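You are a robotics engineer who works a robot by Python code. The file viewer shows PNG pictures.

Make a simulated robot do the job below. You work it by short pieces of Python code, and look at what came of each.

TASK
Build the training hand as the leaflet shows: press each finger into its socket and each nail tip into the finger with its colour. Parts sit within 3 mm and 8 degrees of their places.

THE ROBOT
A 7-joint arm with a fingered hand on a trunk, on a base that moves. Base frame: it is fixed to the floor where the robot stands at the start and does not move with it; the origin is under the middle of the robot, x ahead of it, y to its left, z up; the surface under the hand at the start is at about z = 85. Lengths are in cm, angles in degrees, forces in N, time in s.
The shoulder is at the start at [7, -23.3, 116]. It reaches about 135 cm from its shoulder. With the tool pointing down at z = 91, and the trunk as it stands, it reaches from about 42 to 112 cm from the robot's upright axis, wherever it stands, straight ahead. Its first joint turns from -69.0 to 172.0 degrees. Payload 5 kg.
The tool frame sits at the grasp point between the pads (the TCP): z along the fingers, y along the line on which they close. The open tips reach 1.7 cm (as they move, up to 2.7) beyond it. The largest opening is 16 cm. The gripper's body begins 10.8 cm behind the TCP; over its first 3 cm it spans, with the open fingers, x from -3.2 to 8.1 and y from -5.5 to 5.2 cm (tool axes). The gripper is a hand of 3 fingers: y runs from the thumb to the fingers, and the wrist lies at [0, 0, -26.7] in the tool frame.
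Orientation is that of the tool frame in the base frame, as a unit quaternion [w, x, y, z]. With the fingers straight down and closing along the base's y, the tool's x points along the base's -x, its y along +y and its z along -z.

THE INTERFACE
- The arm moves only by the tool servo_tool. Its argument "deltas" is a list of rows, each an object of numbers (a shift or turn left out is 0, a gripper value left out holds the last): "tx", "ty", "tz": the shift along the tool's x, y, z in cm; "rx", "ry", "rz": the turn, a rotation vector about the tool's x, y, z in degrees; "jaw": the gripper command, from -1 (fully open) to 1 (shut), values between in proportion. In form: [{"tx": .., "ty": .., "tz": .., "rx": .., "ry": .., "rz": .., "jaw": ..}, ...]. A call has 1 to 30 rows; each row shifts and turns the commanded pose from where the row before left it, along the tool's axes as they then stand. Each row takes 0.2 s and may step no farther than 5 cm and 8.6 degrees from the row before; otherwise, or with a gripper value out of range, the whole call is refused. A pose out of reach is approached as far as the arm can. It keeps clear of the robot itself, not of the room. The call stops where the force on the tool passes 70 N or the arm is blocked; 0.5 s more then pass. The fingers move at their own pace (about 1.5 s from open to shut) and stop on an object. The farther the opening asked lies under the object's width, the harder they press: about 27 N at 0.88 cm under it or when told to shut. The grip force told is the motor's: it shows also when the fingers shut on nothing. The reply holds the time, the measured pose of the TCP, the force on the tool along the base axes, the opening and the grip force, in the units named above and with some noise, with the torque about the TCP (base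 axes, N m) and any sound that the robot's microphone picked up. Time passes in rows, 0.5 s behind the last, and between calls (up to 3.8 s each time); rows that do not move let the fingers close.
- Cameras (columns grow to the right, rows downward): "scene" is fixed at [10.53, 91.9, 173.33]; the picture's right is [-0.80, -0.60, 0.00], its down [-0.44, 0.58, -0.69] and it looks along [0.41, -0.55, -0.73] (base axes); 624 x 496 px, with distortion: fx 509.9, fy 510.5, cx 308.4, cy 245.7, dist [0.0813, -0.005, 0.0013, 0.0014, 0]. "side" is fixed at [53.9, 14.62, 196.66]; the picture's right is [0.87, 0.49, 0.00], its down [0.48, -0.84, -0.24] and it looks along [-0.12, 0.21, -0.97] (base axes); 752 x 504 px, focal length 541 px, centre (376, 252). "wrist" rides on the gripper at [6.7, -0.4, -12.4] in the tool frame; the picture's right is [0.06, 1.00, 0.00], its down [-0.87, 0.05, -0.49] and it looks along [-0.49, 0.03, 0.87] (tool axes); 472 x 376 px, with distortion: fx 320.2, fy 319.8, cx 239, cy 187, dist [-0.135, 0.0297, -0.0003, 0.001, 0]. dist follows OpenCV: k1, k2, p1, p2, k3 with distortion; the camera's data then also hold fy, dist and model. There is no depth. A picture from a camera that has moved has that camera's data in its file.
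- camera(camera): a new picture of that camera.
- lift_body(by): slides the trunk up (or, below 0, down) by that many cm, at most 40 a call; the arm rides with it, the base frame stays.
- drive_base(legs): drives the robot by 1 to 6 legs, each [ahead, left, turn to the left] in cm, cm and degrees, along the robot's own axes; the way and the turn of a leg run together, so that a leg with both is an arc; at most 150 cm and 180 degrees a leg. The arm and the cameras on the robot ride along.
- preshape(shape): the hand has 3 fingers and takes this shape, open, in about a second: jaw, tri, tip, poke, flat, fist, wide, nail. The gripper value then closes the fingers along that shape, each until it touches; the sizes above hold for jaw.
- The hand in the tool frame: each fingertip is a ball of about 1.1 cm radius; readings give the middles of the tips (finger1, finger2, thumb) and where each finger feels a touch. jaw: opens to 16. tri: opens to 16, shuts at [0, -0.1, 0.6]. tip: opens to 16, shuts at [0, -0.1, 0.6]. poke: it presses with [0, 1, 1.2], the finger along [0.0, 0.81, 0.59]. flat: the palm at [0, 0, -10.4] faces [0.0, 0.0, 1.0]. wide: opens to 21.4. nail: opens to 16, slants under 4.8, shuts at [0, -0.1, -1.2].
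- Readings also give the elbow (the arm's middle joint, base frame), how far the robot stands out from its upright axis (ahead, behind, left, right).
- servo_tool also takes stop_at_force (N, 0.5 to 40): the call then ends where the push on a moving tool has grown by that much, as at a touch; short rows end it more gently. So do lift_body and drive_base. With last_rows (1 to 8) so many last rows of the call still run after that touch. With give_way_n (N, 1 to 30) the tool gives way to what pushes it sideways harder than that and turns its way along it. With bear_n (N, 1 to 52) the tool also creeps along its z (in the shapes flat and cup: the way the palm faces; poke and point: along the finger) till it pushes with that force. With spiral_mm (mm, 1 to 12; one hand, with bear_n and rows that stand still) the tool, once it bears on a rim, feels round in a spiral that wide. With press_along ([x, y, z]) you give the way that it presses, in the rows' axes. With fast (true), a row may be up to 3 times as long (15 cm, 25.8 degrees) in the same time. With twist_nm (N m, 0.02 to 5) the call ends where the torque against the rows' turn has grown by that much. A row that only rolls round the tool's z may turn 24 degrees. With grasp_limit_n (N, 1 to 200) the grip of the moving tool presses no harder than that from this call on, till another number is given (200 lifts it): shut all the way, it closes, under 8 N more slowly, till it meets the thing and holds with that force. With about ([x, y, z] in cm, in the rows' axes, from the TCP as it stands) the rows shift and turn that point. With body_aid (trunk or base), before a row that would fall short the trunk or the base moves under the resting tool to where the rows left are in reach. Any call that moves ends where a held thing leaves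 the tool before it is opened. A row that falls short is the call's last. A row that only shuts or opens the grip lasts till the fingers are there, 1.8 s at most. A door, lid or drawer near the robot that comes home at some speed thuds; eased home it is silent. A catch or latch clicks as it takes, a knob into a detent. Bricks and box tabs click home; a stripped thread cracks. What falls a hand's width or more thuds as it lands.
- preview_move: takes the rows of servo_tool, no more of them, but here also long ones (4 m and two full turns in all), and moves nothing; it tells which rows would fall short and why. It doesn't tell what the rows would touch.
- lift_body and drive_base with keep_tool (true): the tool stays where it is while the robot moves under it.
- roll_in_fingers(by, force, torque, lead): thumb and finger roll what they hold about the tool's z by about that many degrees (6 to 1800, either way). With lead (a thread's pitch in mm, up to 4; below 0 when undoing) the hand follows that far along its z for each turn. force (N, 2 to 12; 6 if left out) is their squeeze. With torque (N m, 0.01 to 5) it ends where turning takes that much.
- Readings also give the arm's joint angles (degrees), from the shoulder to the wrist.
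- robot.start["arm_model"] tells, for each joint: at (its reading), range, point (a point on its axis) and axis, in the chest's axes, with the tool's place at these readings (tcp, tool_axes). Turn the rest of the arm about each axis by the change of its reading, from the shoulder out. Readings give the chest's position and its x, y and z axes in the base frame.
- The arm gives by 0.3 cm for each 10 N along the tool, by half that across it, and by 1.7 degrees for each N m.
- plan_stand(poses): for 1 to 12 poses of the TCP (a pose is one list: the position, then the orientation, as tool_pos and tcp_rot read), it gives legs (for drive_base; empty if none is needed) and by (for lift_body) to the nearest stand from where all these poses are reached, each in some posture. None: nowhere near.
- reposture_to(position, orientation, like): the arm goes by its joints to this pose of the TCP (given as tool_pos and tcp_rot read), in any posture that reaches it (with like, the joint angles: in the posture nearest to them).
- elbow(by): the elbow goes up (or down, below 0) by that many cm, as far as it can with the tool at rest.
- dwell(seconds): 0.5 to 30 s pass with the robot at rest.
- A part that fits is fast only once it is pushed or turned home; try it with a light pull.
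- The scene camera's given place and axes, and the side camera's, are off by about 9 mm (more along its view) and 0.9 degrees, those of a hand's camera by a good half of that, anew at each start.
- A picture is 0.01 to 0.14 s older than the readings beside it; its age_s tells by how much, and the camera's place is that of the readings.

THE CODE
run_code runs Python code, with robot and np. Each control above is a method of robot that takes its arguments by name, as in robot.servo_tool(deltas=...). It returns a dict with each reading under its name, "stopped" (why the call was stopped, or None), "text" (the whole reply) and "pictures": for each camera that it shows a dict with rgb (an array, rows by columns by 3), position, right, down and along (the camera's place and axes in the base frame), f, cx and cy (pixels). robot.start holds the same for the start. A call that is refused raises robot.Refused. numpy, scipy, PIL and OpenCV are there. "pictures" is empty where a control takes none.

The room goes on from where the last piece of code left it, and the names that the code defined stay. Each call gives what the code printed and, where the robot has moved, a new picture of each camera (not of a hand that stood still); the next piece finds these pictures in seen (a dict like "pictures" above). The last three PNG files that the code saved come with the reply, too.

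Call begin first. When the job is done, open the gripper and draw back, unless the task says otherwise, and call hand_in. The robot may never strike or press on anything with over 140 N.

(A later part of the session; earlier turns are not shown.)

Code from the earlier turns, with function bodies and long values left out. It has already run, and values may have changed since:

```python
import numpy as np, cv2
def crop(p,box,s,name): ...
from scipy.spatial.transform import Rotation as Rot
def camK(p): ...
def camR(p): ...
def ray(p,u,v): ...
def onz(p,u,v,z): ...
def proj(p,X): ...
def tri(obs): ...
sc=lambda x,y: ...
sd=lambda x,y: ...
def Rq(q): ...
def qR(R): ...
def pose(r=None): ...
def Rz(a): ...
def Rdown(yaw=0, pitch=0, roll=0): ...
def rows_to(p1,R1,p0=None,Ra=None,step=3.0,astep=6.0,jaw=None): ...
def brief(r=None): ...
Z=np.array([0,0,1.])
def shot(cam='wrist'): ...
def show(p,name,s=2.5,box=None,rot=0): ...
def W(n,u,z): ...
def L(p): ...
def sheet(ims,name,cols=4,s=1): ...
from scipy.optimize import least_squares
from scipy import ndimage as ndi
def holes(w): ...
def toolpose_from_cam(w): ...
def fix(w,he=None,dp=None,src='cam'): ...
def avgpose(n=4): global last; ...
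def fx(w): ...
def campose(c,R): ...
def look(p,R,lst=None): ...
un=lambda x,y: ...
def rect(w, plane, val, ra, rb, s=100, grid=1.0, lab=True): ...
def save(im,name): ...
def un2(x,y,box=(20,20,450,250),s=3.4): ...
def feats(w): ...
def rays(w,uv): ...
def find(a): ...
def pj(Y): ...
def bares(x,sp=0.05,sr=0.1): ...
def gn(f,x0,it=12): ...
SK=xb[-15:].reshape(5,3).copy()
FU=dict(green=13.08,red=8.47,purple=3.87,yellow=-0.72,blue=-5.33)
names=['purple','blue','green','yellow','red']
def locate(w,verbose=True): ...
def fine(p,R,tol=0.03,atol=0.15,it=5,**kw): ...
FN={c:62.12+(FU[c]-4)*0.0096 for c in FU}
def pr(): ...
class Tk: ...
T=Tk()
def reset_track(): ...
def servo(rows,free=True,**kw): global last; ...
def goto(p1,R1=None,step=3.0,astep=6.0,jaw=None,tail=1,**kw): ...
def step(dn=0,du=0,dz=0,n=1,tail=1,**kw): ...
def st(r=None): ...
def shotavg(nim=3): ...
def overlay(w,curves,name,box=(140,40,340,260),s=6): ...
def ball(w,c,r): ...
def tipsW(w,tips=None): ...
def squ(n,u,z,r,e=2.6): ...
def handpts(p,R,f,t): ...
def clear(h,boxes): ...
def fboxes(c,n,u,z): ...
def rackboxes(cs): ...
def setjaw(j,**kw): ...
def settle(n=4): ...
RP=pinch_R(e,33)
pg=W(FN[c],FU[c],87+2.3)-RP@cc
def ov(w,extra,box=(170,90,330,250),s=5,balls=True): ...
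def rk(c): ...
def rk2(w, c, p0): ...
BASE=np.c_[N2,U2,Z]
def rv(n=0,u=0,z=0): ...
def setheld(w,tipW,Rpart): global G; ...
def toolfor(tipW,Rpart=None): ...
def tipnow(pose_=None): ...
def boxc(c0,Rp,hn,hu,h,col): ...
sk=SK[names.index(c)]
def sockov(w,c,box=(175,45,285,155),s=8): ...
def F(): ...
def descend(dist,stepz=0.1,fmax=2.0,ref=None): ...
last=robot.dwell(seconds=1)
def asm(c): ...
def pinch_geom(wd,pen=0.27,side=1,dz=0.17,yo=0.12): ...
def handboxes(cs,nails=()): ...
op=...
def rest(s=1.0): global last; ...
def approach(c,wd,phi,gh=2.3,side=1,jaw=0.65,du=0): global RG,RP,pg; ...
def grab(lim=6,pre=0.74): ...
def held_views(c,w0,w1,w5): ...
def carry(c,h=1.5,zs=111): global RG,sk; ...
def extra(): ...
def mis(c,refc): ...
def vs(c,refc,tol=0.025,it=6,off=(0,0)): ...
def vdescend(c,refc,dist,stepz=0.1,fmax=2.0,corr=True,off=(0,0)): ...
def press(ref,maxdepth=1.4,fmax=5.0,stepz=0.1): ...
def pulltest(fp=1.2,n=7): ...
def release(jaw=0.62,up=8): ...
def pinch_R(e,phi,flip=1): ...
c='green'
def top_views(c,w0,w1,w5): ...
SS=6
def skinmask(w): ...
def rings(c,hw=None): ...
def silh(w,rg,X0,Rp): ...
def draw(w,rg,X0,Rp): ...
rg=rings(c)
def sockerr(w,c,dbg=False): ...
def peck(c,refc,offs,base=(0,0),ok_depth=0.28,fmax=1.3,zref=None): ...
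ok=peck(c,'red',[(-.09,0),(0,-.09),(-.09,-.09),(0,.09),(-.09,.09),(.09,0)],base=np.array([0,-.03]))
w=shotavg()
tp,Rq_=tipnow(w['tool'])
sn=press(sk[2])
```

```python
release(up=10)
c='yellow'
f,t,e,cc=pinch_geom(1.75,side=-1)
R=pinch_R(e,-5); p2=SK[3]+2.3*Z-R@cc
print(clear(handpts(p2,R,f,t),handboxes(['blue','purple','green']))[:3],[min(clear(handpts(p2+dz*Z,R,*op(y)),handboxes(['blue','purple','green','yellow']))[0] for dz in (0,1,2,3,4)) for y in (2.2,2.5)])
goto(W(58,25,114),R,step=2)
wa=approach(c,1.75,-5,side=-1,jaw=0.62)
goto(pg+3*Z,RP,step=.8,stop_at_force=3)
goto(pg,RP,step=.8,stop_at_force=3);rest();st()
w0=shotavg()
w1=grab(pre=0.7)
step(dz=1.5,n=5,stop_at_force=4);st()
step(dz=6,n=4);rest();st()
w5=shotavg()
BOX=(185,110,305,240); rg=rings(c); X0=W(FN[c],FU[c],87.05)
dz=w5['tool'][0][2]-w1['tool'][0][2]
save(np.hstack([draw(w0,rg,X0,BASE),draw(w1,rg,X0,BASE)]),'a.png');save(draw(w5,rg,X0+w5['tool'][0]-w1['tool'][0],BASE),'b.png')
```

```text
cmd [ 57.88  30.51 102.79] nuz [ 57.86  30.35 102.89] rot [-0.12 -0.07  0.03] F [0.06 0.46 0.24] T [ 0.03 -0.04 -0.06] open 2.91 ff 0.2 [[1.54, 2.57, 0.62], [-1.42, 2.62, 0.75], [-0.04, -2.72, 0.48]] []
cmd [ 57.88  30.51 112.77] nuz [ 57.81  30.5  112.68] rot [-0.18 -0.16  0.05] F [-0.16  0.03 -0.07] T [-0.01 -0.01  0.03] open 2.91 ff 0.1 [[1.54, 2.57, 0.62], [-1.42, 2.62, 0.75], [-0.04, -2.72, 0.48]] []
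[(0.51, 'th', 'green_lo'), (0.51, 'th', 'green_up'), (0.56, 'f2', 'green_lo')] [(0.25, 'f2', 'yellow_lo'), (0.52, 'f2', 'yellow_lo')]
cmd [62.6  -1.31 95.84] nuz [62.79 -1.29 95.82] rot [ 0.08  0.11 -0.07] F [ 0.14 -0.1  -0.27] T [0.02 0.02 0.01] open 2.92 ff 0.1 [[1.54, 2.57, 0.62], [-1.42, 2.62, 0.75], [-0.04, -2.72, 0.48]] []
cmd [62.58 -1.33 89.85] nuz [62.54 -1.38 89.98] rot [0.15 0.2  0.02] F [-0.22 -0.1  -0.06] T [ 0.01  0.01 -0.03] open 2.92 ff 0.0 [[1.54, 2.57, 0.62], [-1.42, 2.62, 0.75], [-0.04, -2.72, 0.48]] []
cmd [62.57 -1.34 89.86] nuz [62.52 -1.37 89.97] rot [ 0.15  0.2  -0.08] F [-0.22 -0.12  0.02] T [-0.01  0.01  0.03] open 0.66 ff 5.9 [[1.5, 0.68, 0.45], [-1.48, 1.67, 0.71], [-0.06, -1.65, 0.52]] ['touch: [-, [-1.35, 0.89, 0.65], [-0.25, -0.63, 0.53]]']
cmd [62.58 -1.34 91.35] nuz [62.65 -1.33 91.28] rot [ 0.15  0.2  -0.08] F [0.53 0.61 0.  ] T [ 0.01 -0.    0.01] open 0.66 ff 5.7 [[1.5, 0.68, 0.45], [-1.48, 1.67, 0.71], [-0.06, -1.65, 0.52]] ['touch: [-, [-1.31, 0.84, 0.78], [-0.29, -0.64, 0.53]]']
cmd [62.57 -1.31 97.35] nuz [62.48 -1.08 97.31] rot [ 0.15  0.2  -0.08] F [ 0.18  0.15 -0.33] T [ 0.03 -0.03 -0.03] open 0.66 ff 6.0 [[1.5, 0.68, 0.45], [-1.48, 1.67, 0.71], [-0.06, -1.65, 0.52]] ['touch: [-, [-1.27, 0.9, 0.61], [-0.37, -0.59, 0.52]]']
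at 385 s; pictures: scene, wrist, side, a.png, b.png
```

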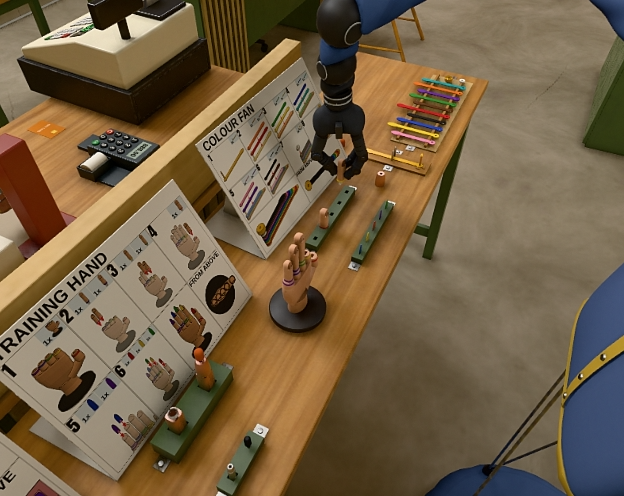

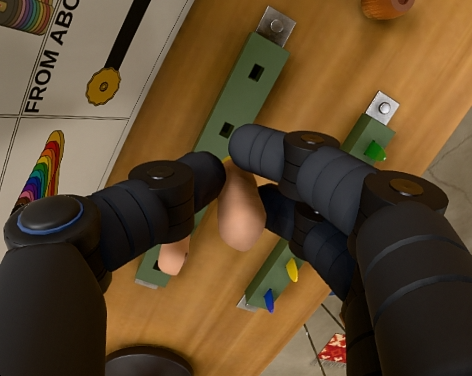

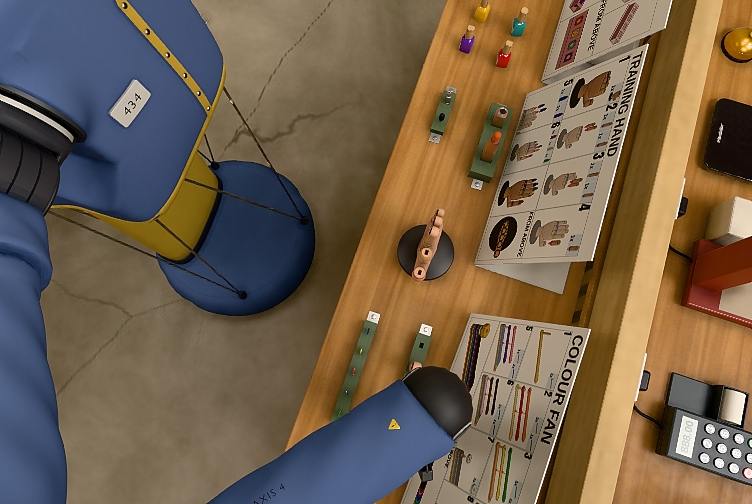

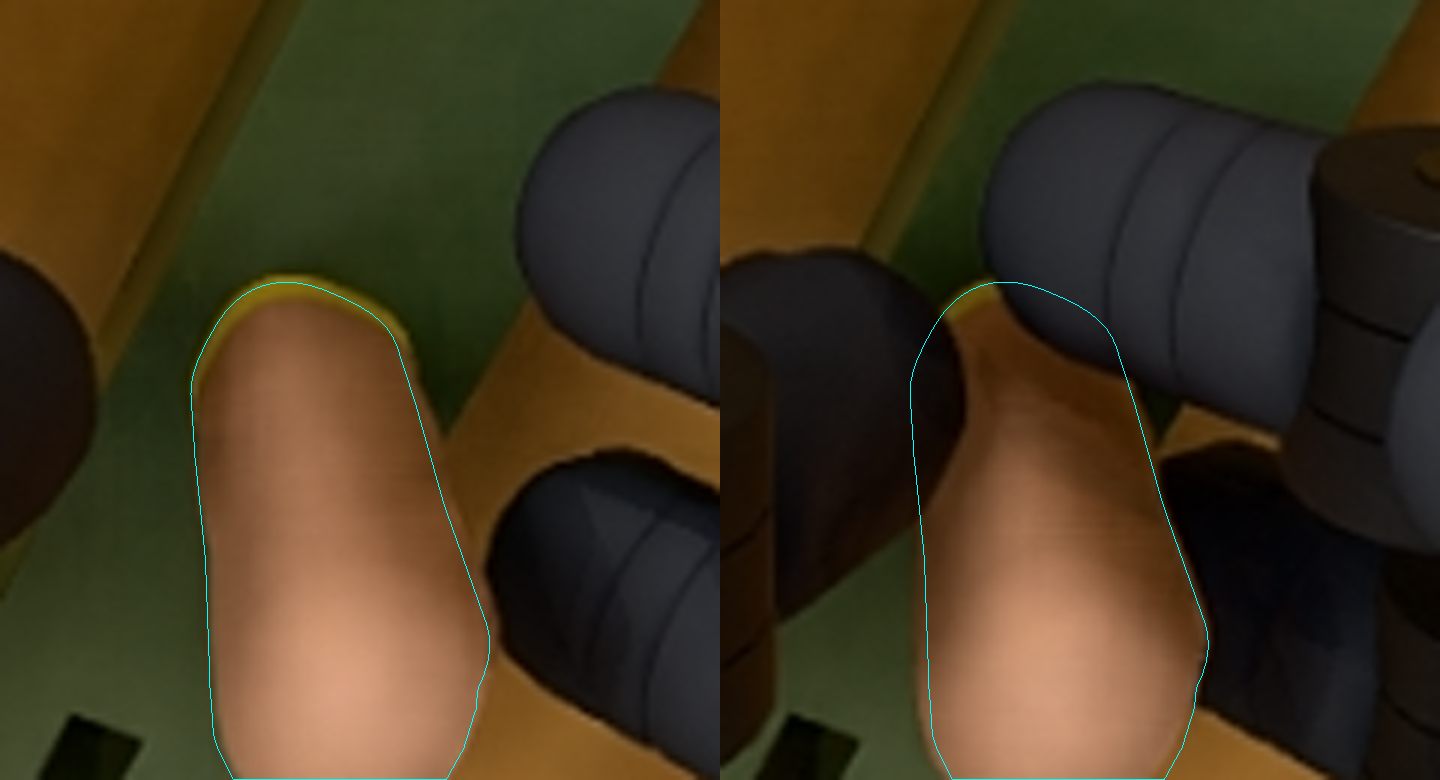

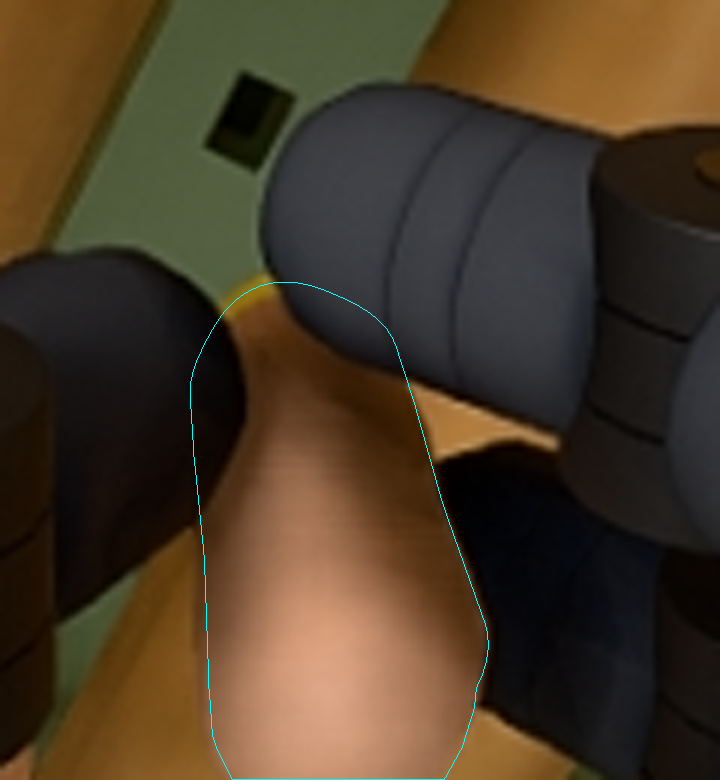

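```python
Rp=rv(0,0.6,0)@BASE
Xb=X0+w5['tool'][0]-w1['tool'][0]+W(0,-.03,0)
setheld(w5,Xb-0.95*Rp[:,2],Rp)
w=carry(c,zs=113)
print(sockerr(w,'red'),sockerr(w,'yellow'))
save(sockov(w,c,box=(150,40,330,260),s=5),'a.png')
step(dz=-1.2,n=6,tail=3,stop_at_force=2,free=False);rest(.5)
w=shotavg();print(sockerr(w,'red'))
save(sockov(w,c,box=(150,40,330,260),s=5),'b.png')
```

```text
cmd [ 57.86  27.89 104.79] nuz [ 57.97  27.95 104.91] rot [-0.15 -0.31 -0.03] F [ 0.16  0.22 -0.03] T [0.   0.02 0.01] open 0.52 ff 6.4 [[1.5, 0.68, 0.45], [-1.5, 1.6, 0.66], [0.08, -1.73, 0.51]] ['touch: [-, [-1.29, 0.85, 0.77], [-0.36, -0.76, 0.52]]']
[-0.08  0.    0.05] [-0.21  0.37  0.38]
[0.04 0.1  0.04]
at 403 s; pictures: scene, wrist, side, a.png, b.png
```

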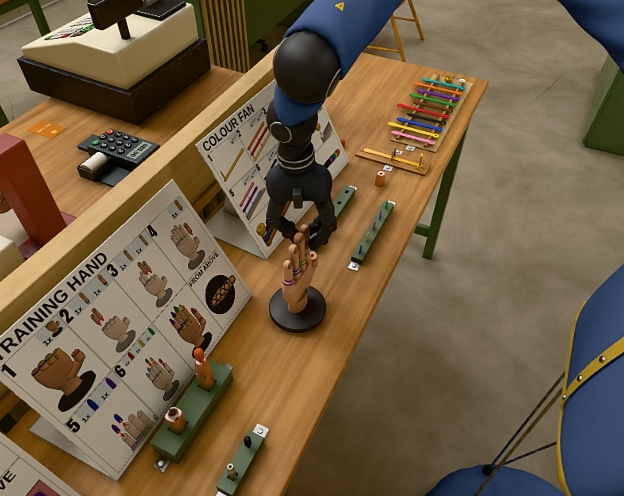

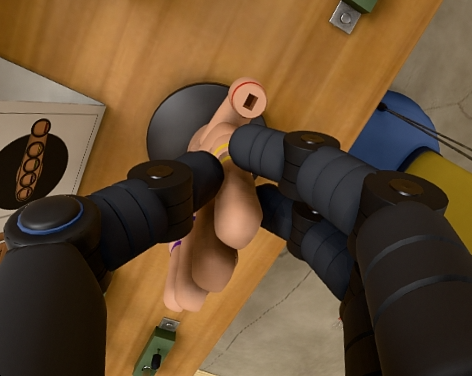

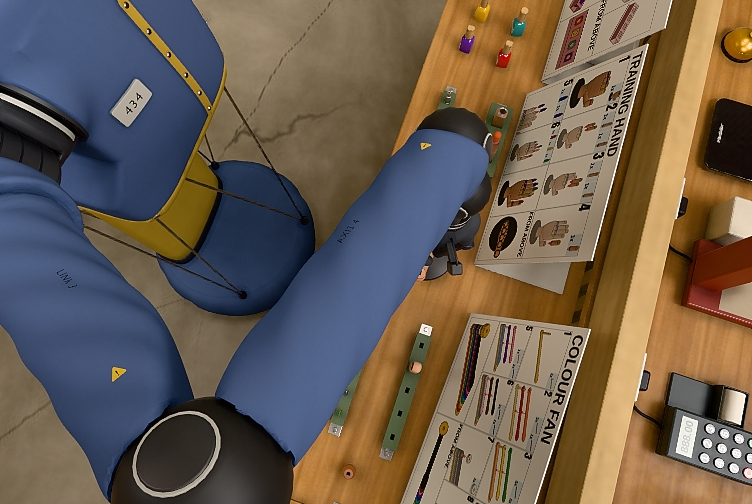

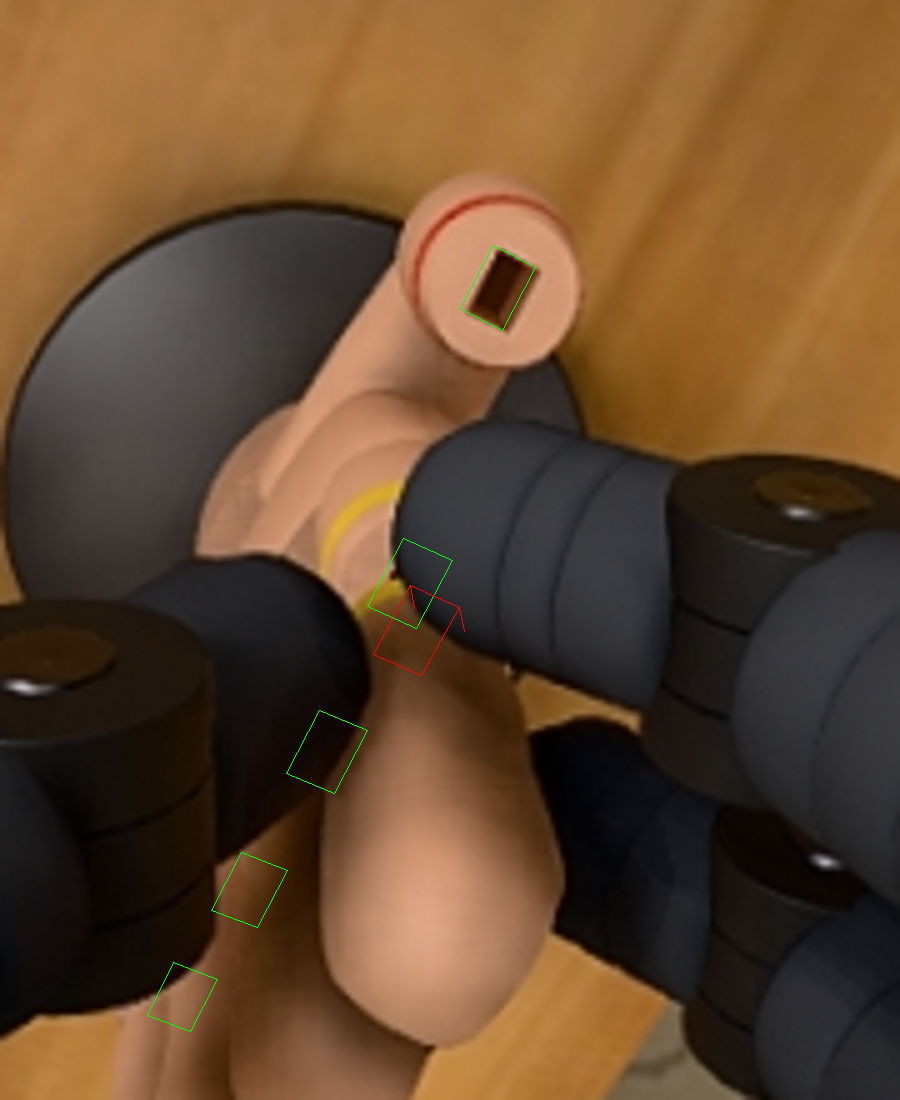

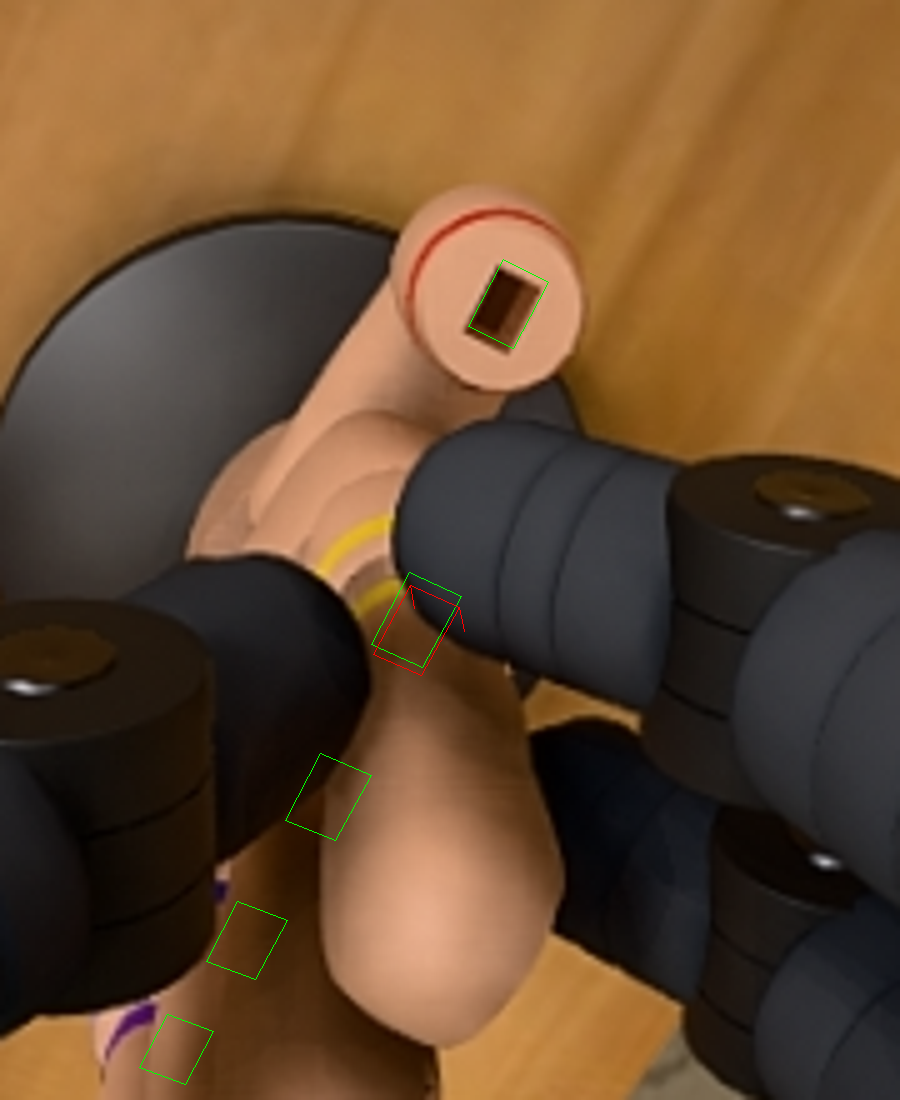

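```python
tp,Rq_=tipnow(w['tool']);save(draw(w,rg,tp+.95*Rq_[:,2],Rq_),'a.png')
ok=peck(c,'red',[(0,0),(-.08,0),(0,-.09),(0,.09),(.08,0)])
if ok:
    sn=press(sk[2]); print('snap',sn)
    if sn: print('holds',pulltest())
```

```text
try [0 0] at [-0.01 -0.01] depth -0.04 F [-0.45 -0.17  1.7 ] False
try [-0.08  0.  ] at [-0.17  0.07] depth -0.04 F [ 0.89 -0.25  2.16] False
try [ 0.   -0.09] at [-0.05 -0.12] depth -0.04 F [0.05 0.21 2.45] False
try [0.   0.09] at [0.01 0.07] depth -0.04 F [-0.56 -0.07  2.87] False
try [0.08 0.  ] at [0.07 0.04] depth 0.07 F [-1.41 -0.1   2.86] False
at 419 s; pictures: scene, wrist, side, a.png
```

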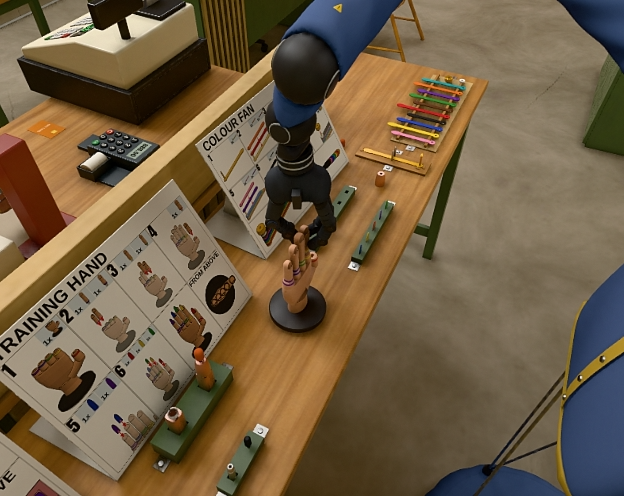

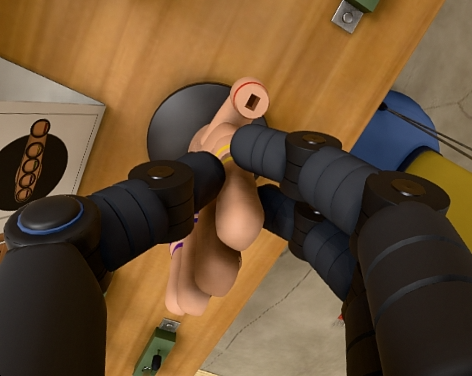

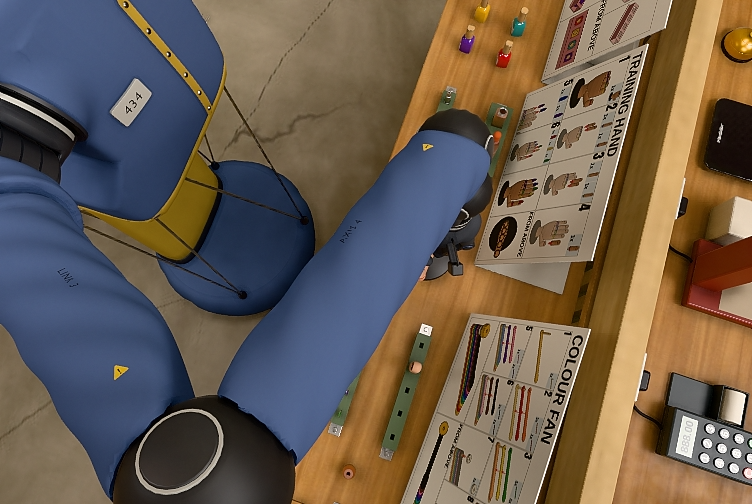

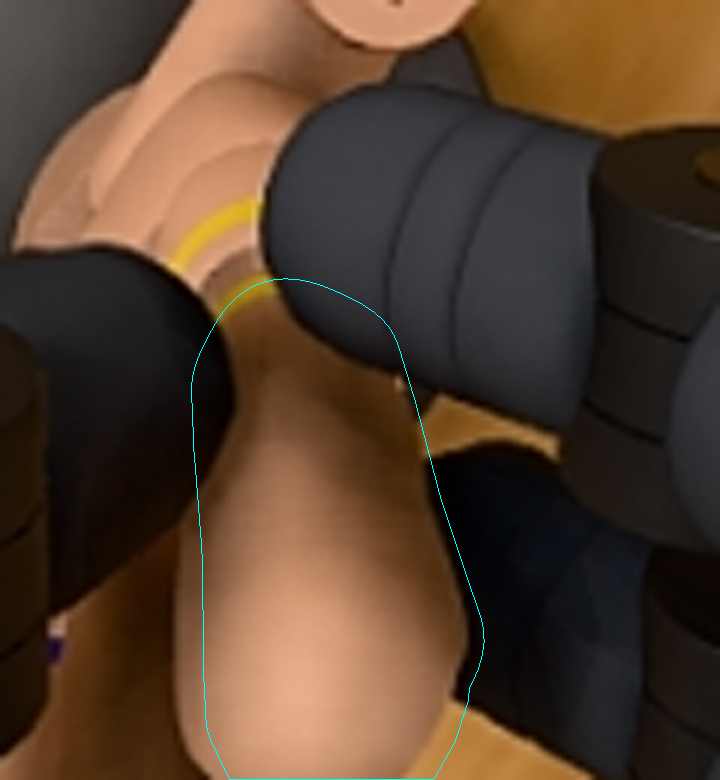

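```python
p_in=T.p.copy()
step(dz=3,n=6,stop_at_force=3); step(du=-6,n=6); step(du=-6,dn=-1,n=3); rest()
w6=shotavg(4)
tp,Rq_=tipnow(w6['tool'])
BOX=(185,125,305,260)
save(np.hstack([draw(w0,rg,X0,BASE),draw(w6,rg,tp+.95*Rq_[:,2],Rq_)]),'a.png')
tt=[]
for i in range(8): rest(.5); tt.append(last['touch'])
print(tt[0]);print(np.mean([x[1:] for x in tt],0),last['fingertips'])
sheet([shot('scene')['rgb'][170:270,280:380]],'c.png',cols=1,s=9)
```

```text
[None, [-1.28, 0.91, 0.68], [-0.33, -0.69, 0.46]]
[[-1.2   0.91  0.7 ]
 [-0.32 -0.72  0.49]] [[1.56, 0.71, 0.51], [-1.56, 1.61, 0.7], [-0.05, -1.66, 0.54]]
at 428 s; pictures: scene, wrist, side, a.png, c.png
```

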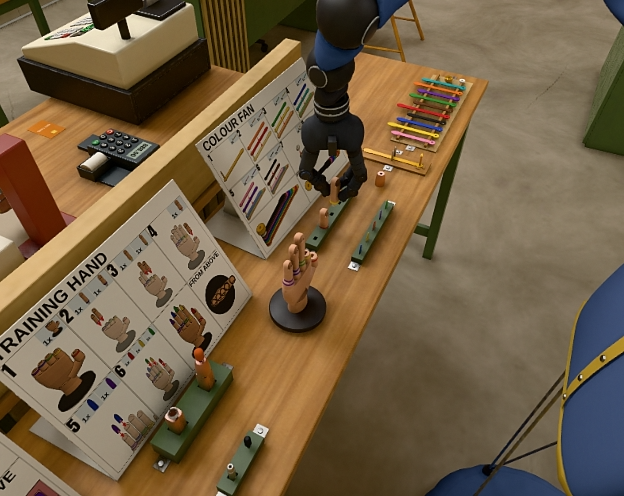

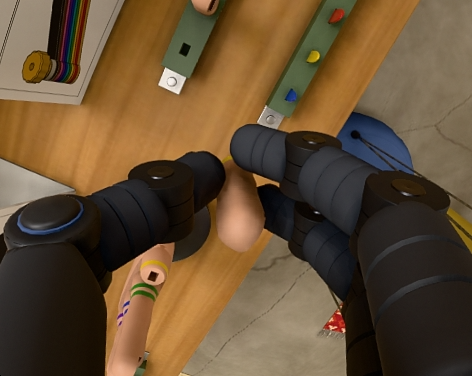

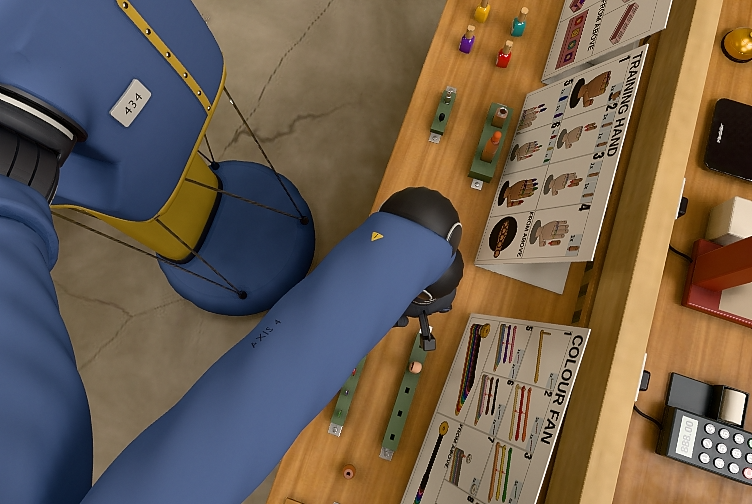

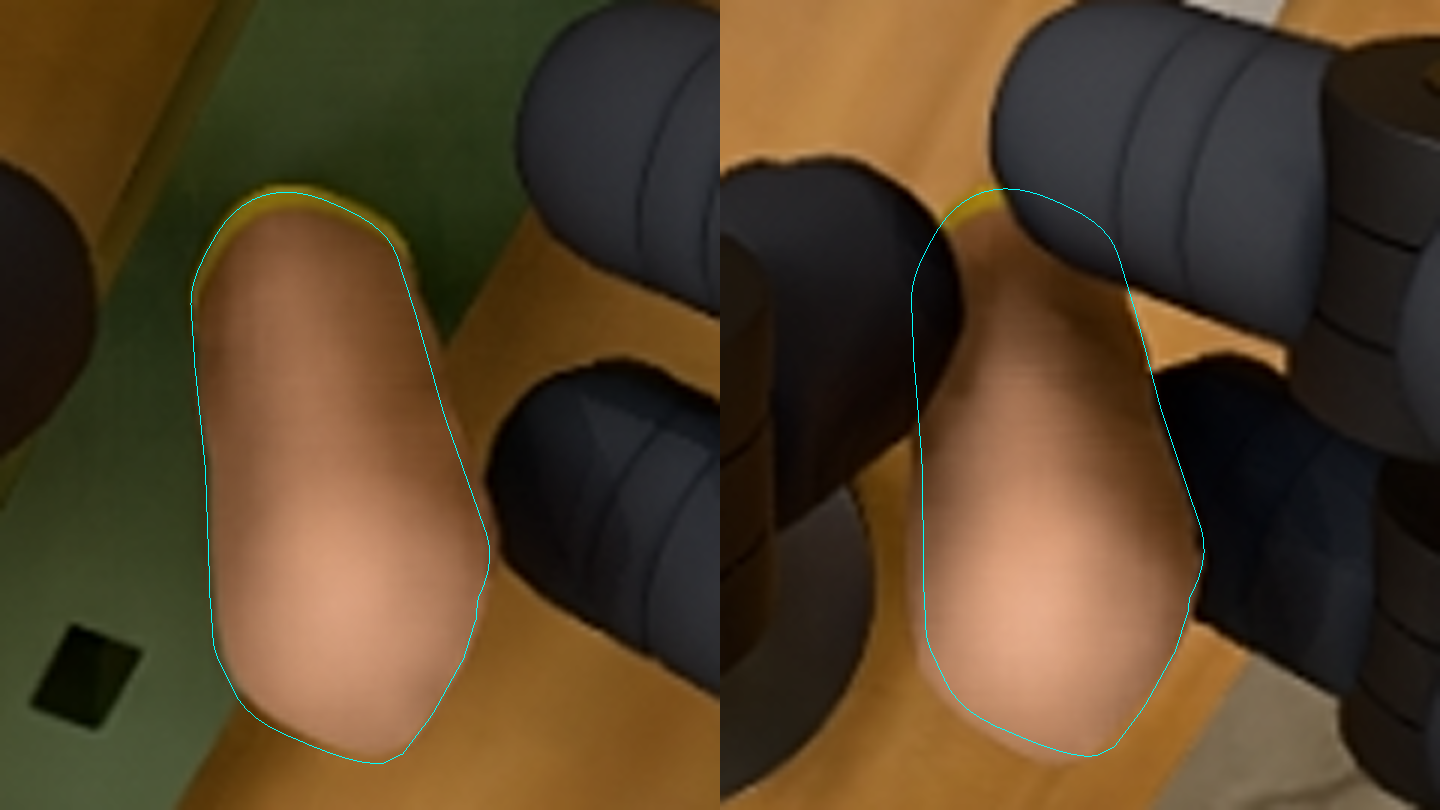

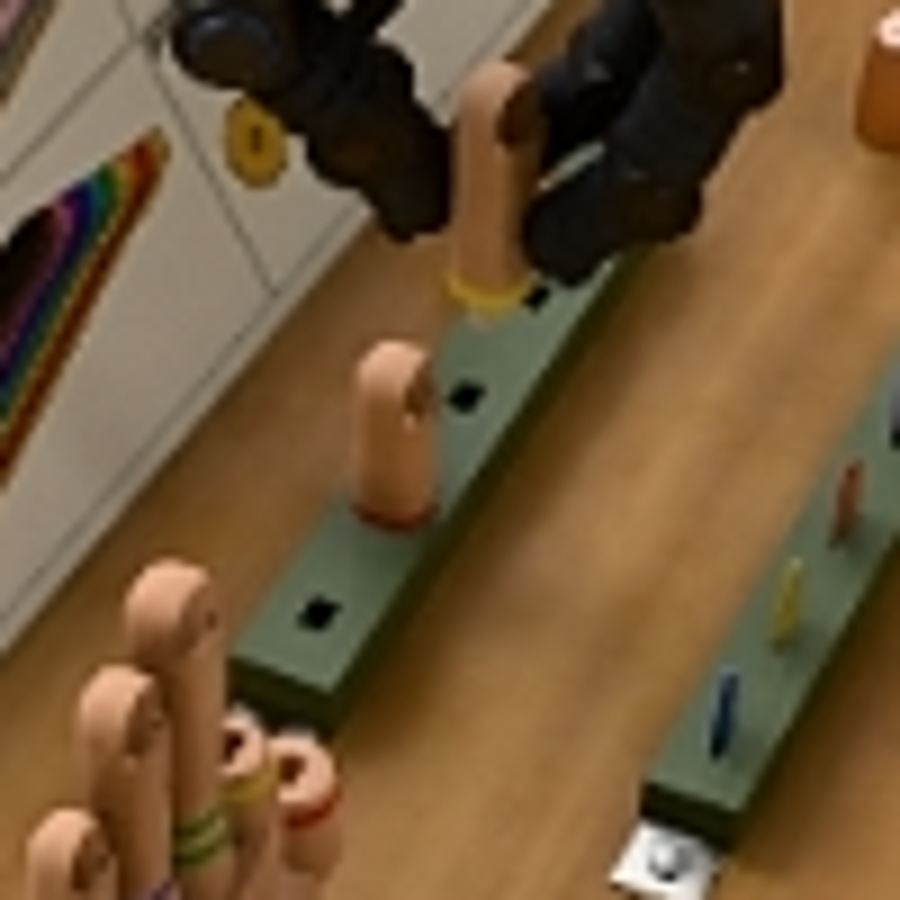

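```python
def contour(w,rg,X,Rp,stepn=10):
    m=silh(w,rg,X,Rp); sd=ndi.gaussian_filter(ndi.distance_transform_edt(m<.5)-ndi.distance_transform_edt(m>=.5),2)
    cs=max(cv2.findContours((m>.5).astype(np.uint8),cv2.RETR_EXTERNAL,cv2.CHAIN_APPROX_NONE)[0],key=len)[::stepn,0].astype(float)
    gy,gx=np.gradient(ndi.gaussian_filter(sd,3)); ii=cs[:,::-1].astype(int); nr=np.c_[gx[ii[:,0],ii[:,1]],gy[ii[:,0],ii[:,1]]]; nr/=np.linalg.norm(nr,axis=1)[:,None]
    return cs,nr
def edges(w,cs,nr,rng=26):
    im=skinmask(w)[0]; s_=np.arange(-rng,rng+1); pts=cs[:,None]+nr[:,None]*s_[None,:,None]
    prof=np.stack([ndi.map_coordinates(ndi.gaussian_filter(im[...,k],2),[pts[...,1],pts[...,0]],order=1,mode='nearest') for k in range(3)],-1)
    g=np.linalg.norm(np.gradient(prof,axis=1),axis=2); k=g.argmax(1)
    return cs+nr*s_[k][:,None],g.max(1)
def sdist(w,rg,X,Rp,pts):
    q=[((proj(w,X+r@Rp.T)+.5-BOX[:2])*SS-.5) for r in rg]
    hs=[cv2.convexHull(np.vstack([a,b]).astype(np.float32)) for a,b in zip(q[:-1],q[1:])]
    return np.array([-max(cv2.pointPolygonTest(h,(float(x),float(y)),True) for h in hs) for x,y in pts])
def occl(w,pts):
    p,R=w['tool']; out=np.zeros(len(pts),bool)
    for k,r in ((0,1.08),(2,1.22)):
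        b=(proj(w,ball(w,p+R@w['tips'][k],r))+.5-BOX[:2])*SS
        out|=np.array([cv2.pointPolygonTest(b.astype(np.float32),(float(x),float(y)),True)>-8 for x,y in pts])
    return out
def fitpart(w0,X0,w,Xg,Rg,rg,zoff=0):
    cs0,nr0=contour(w0,rg,X0,BASE); e0,g0=edges(w0,cs0,nr0,14); d0=sdist(w0,rg,X0,BASE,e0); d0=ndi.median_filter(d0,5,mode='wrap')
    x=np.array([0,0,zoff,0,0,0.])
    P_=lambda x:(Xg+W(*x[:3]),rv(*x[3:])@Rg)
    for it in range(3):
        cs,nr=contour(w,rg,*P_(x)); e,g=edges(w,cs,nr,26 if it==0 else 14); ok=(g>1.5)&~occl(w,e)&~occl(w,cs); e=e[ok]
        j=np.array([np.argmin(np.linalg.norm(cs0-(q+cs0.mean(0)-cs.mean(0)),axis=1)) for q in cs[ok]])
        f=lambda x:np.r_[(sdist(w,rg,*P_(x),e)-d0[j])/2,(x-[0,0,zoff,0,0,0])/[.15,.15,.05,3,3,5]]
        s_=least_squares(f,x,loss='soft_l1',jac=lambda x:np.array([(f(x+h)-f(x-h))/(2*h.sum()) for h in np.diag([.01]*3+[.2]*3)]).T); x=s_.x
    im=draw(w,rg,*P_(x))
    for q in e: cv2.circle(im,(int(q[0]),int(q[1])),2,(255,0,0),-1)
    print('fit',x,'sd',np.sqrt(np.diag(np.linalg.inv(s_.jac.T@s_.jac))),'med res px',np.median(np.abs(s_.fun[:-6]))*2,len(e))
    return P_(x),im
(Xf,Rf),im=fitpart(w0,X0,w6,X0+w6['tool'][0]-w0['tool'][0],BASE,rg)
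(Xf5,Rf5),im5=fitpart(w0,X0,w5,X0+w5['tool'][0]-w0['tool'][0],BASE,rg)
print(L(Xf-0.95*Rf[:,2]-tp),L(Rot.from_matrix(w6['tool'][1]@w0['tool'][1].T).as_rotvec(degrees=True)))
save(np.hstack([im5,im]),'a.png')
```

```text
fit [ 0.04  0.16  0.21  1.88  1.57 -9.78] sd [0.01 0.01 0.03 0.18 0.12 0.8 ] med res px 1.1357489334754156 93
fit [ 0.04  0.08  0.09  0.93  0.79 -8.41] sd [0.03 0.04 0.03 0.49 0.44 0.94] med res px 1.6743253028073664 88
[-0.03  0.21  0.23] [ 0.   -0.64 -0.01]
at 428 s; pictures: a.png
```

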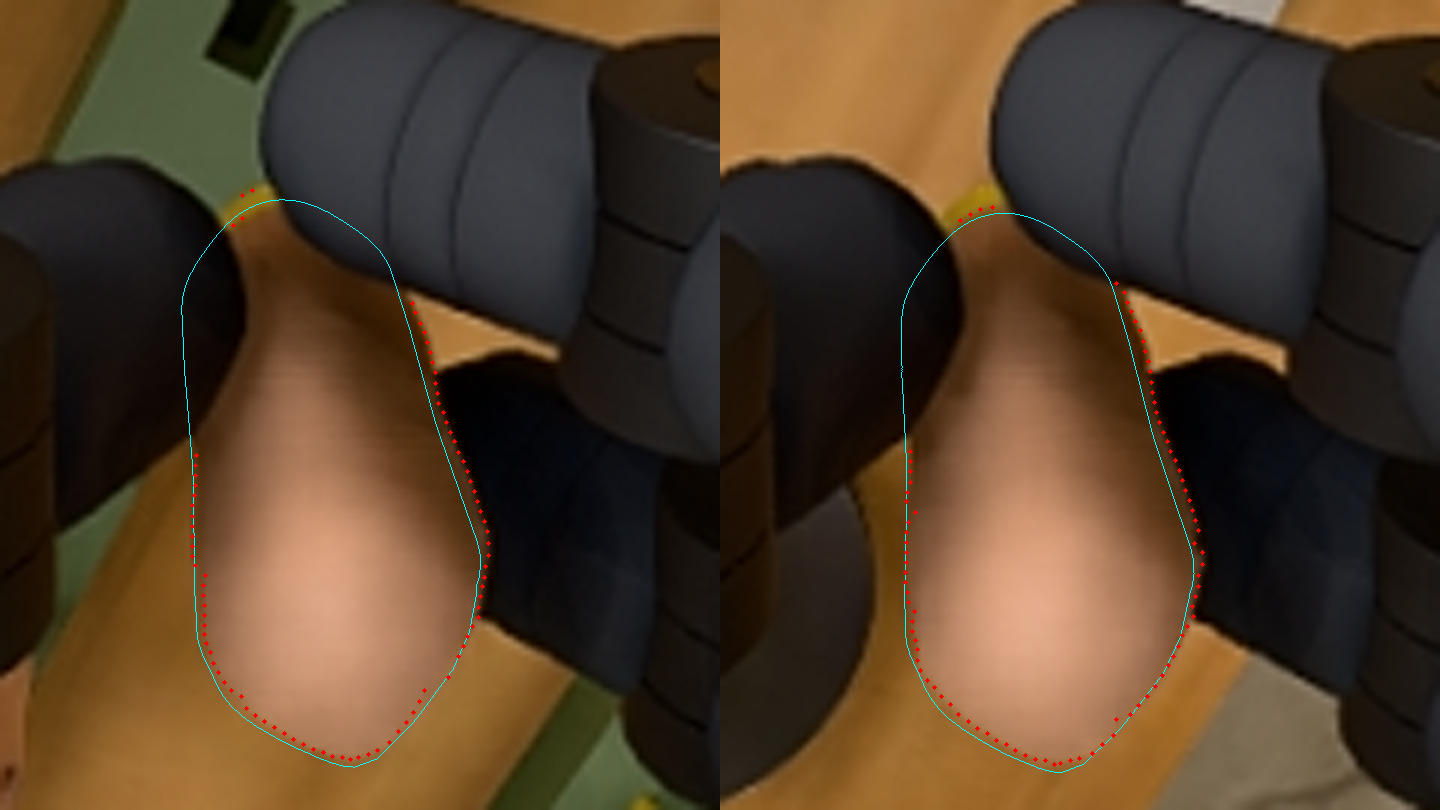

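```python
def ringscore(prof,c):
    R_,G_,B_=prof[...,0]+1,prof[...,1],prof[...,2]
    if c=='yellow': return np.clip((G_/R_-0.66)/0.1,0,1)*np.clip((0.3-B_/R_)/0.15,0,1)*(G_<R_)*(R_>60)
    if c=='red': return np.clip((0.35-G_/R_)/0.12,0,1)*(R_>40)
def edges(w,cs,nr,rng=26):
    im=skinmask(w)[0]; sm=[ndi.gaussian_filter(im[...,k],2) for k in range(3)]
    def pf(rng):
        s_=np.arange(-rng,rng+1); pts=cs[:,None]+nr[:,None]*s_[None,:,None]
        return s_,np.stack([ndi.map_coordinates(a,[pts[...,1],pts[...,0]],order=1,mode='nearest') for a in sm],-1)
    s_,prof=pf(rng); g=np.linalg.norm(np.gradient(prof,axis=1),axis=2); off=s_[g.argmax(1)].astype(float); gm=g.max(1)
    s2,p2=pf(45); sc_=ringscore(p2,c); m=sc_.sum(1)>6
    off[m]=(sc_[m]*s2).sum(1)/sc_[m].sum(1); gm[m]=5
    return cs+nr*off[:,None],gm
(Xf,Rf),im=fitpart(w0,X0,w6,X0+w6['tool'][0]-w0['tool'][0],rv(0,0,-6)@BASE,rg)
(Xf5,Rf5),im5=fitpart(w0,X0,w5,X0+w5['tool'][0]-w0['tool'][0],rv(0,0,-6)@BASE,rg)
print(L(Xf-0.95*Rf[:,2]-tp))
save(np.hstack([im5,im]),'a.png')
```

```text
fit [ 0.13  0.03  0.13  0.15  0.06 -3.91] sd [0.01 0.01 0.03 0.21 0.11 0.91] med res px 1.2939428679631229 94
fit [ 0.08  0.04  0.06  0.35  0.19 -2.86] sd [0.01 0.01 0.03 0.21 0.14 0.99] med res px 1.1928185226497456 87
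[0.09 0.06 0.15]
at 428 s; pictures: a.png
```

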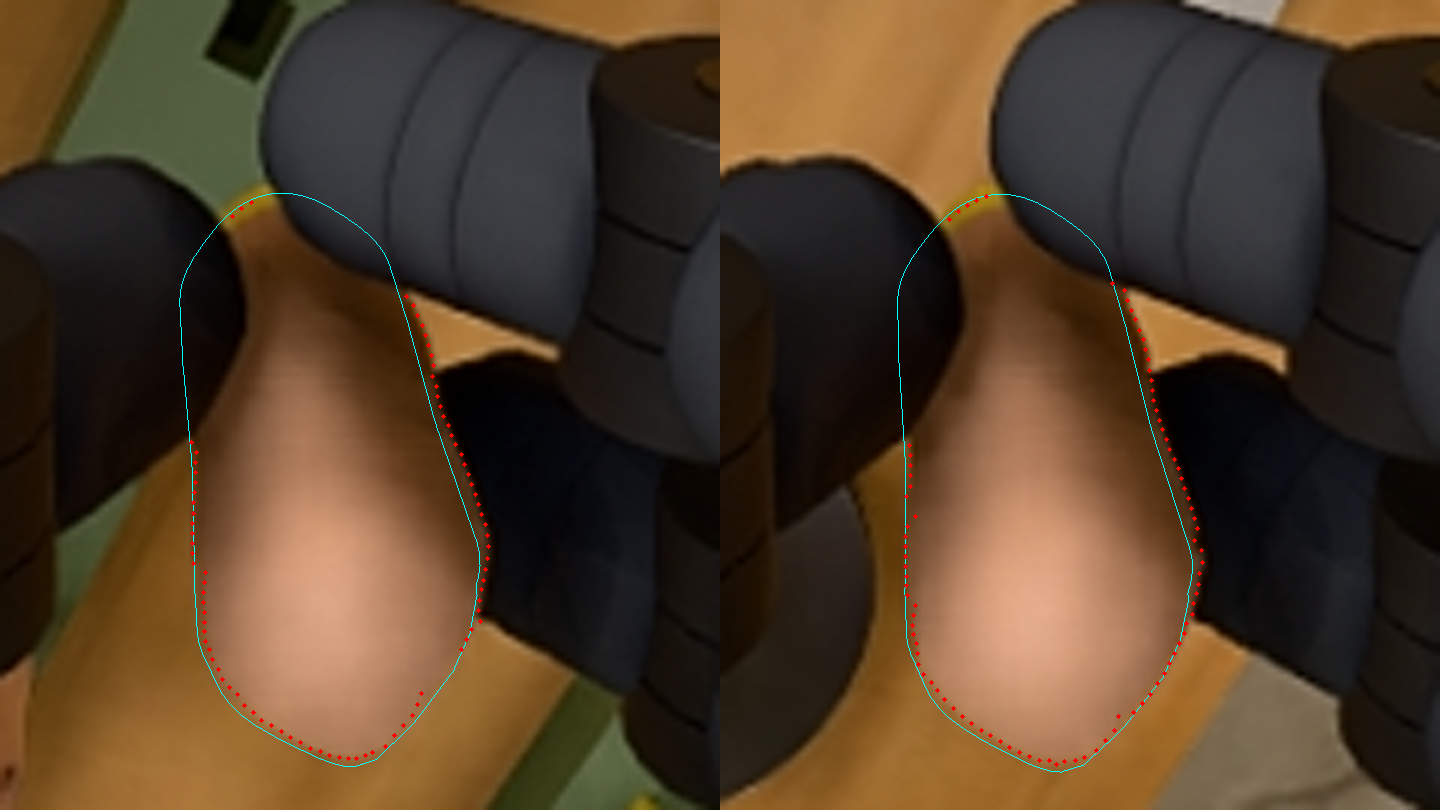

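```python
Rp=rv(0.2,0.1,-9)@BASE
setheld(w6,Xf+W(-.045,0,-.15)-0.95*Rp[:,2],Rp)
w=carry(c,zs=110)
step(dz=-1.2,n=6,tail=3,stop_at_force=2,free=False);rest(.5)
w=shotavg();tp,Rq_=tipnow(w['tool']);_,im=fitpart(w0,X0,w,tp+.95*Rq_[:,2],Rq_,rg);save(im,'a.png')
ok=peck(c,'red',[(0,0),(-.08,0),(0,-.09),(0,.09),(.08,0)])
if ok:
    sn=press(sk[2]); print('snap',sn)
    if sn: print('holds',pulltest())
```

```text
cmd [ 57.89  27.9  104.79] nuz [ 57.89  27.79 104.91] rot [-0.1   0.02  0.11] F [ 0.49 -0.12 -0.03] T [-0.02  0.    0.  ] open 0.67 ff 5.7 [[1.56, 0.71, 0.51], [-1.52, 1.72, 0.72], [-0.05, -1.66, 0.54]] ['touch: [-, [-1.24, 0.9, 0.66], [-0.24, -0.56, 0.55]]']
fit [ 0.06 -0.02  0.17  0.1  -1.01 -2.2 ] sd [0.01 0.01 0.03 0.19 0.13 0.94] med res px 1.013695210365198 94
try [0 0] at [-0.03  0.03] depth 0.29 F [-0.06  0.21 -0.03] True
depth 0.39 F [-0.5  -0.31 -0.14] 0.66 6.0 []
depth 0.49 F [-0.69 -0.31  0.47] 0.66 6.2 []
depth 0.59 F [-0.18 -0.24 -0.28] 0.66 5.6 []
depth 0.69 F [-0.23 -0.36 -0.21] 0.66 5.7 []
depth 0.79 F [ 0.03  0.3  -0.07] 0.66 6.1 []
depth 0.89 F [-0.04 -0.14 -0.01] 0.66 5.5 []
depth 0.99 F [-0.27 -0.32  0.31] 0.66 6.1 []
depth 1.09 F [ 0.77 -0.36  3.09] 0.67 6.4 ['heard: snap']
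depth 1.19 F [-0.64 -2.02  6.01] 0.62 5.6 []
snap True
 up [57.37 28.61 98.39] [-1.63 -1.2   4.09] []
 up [57.35 28.6  98.47] [ 0.31 -1.16  2.03] []
 up [57.35 28.59 98.55] [-1.58 -0.47  0.79] []
 up [57.33 28.59 98.63] [-0.34  1.46 -1.55] []
holds True
at 461 s; pictures: scene, wrist, side, a.png
```

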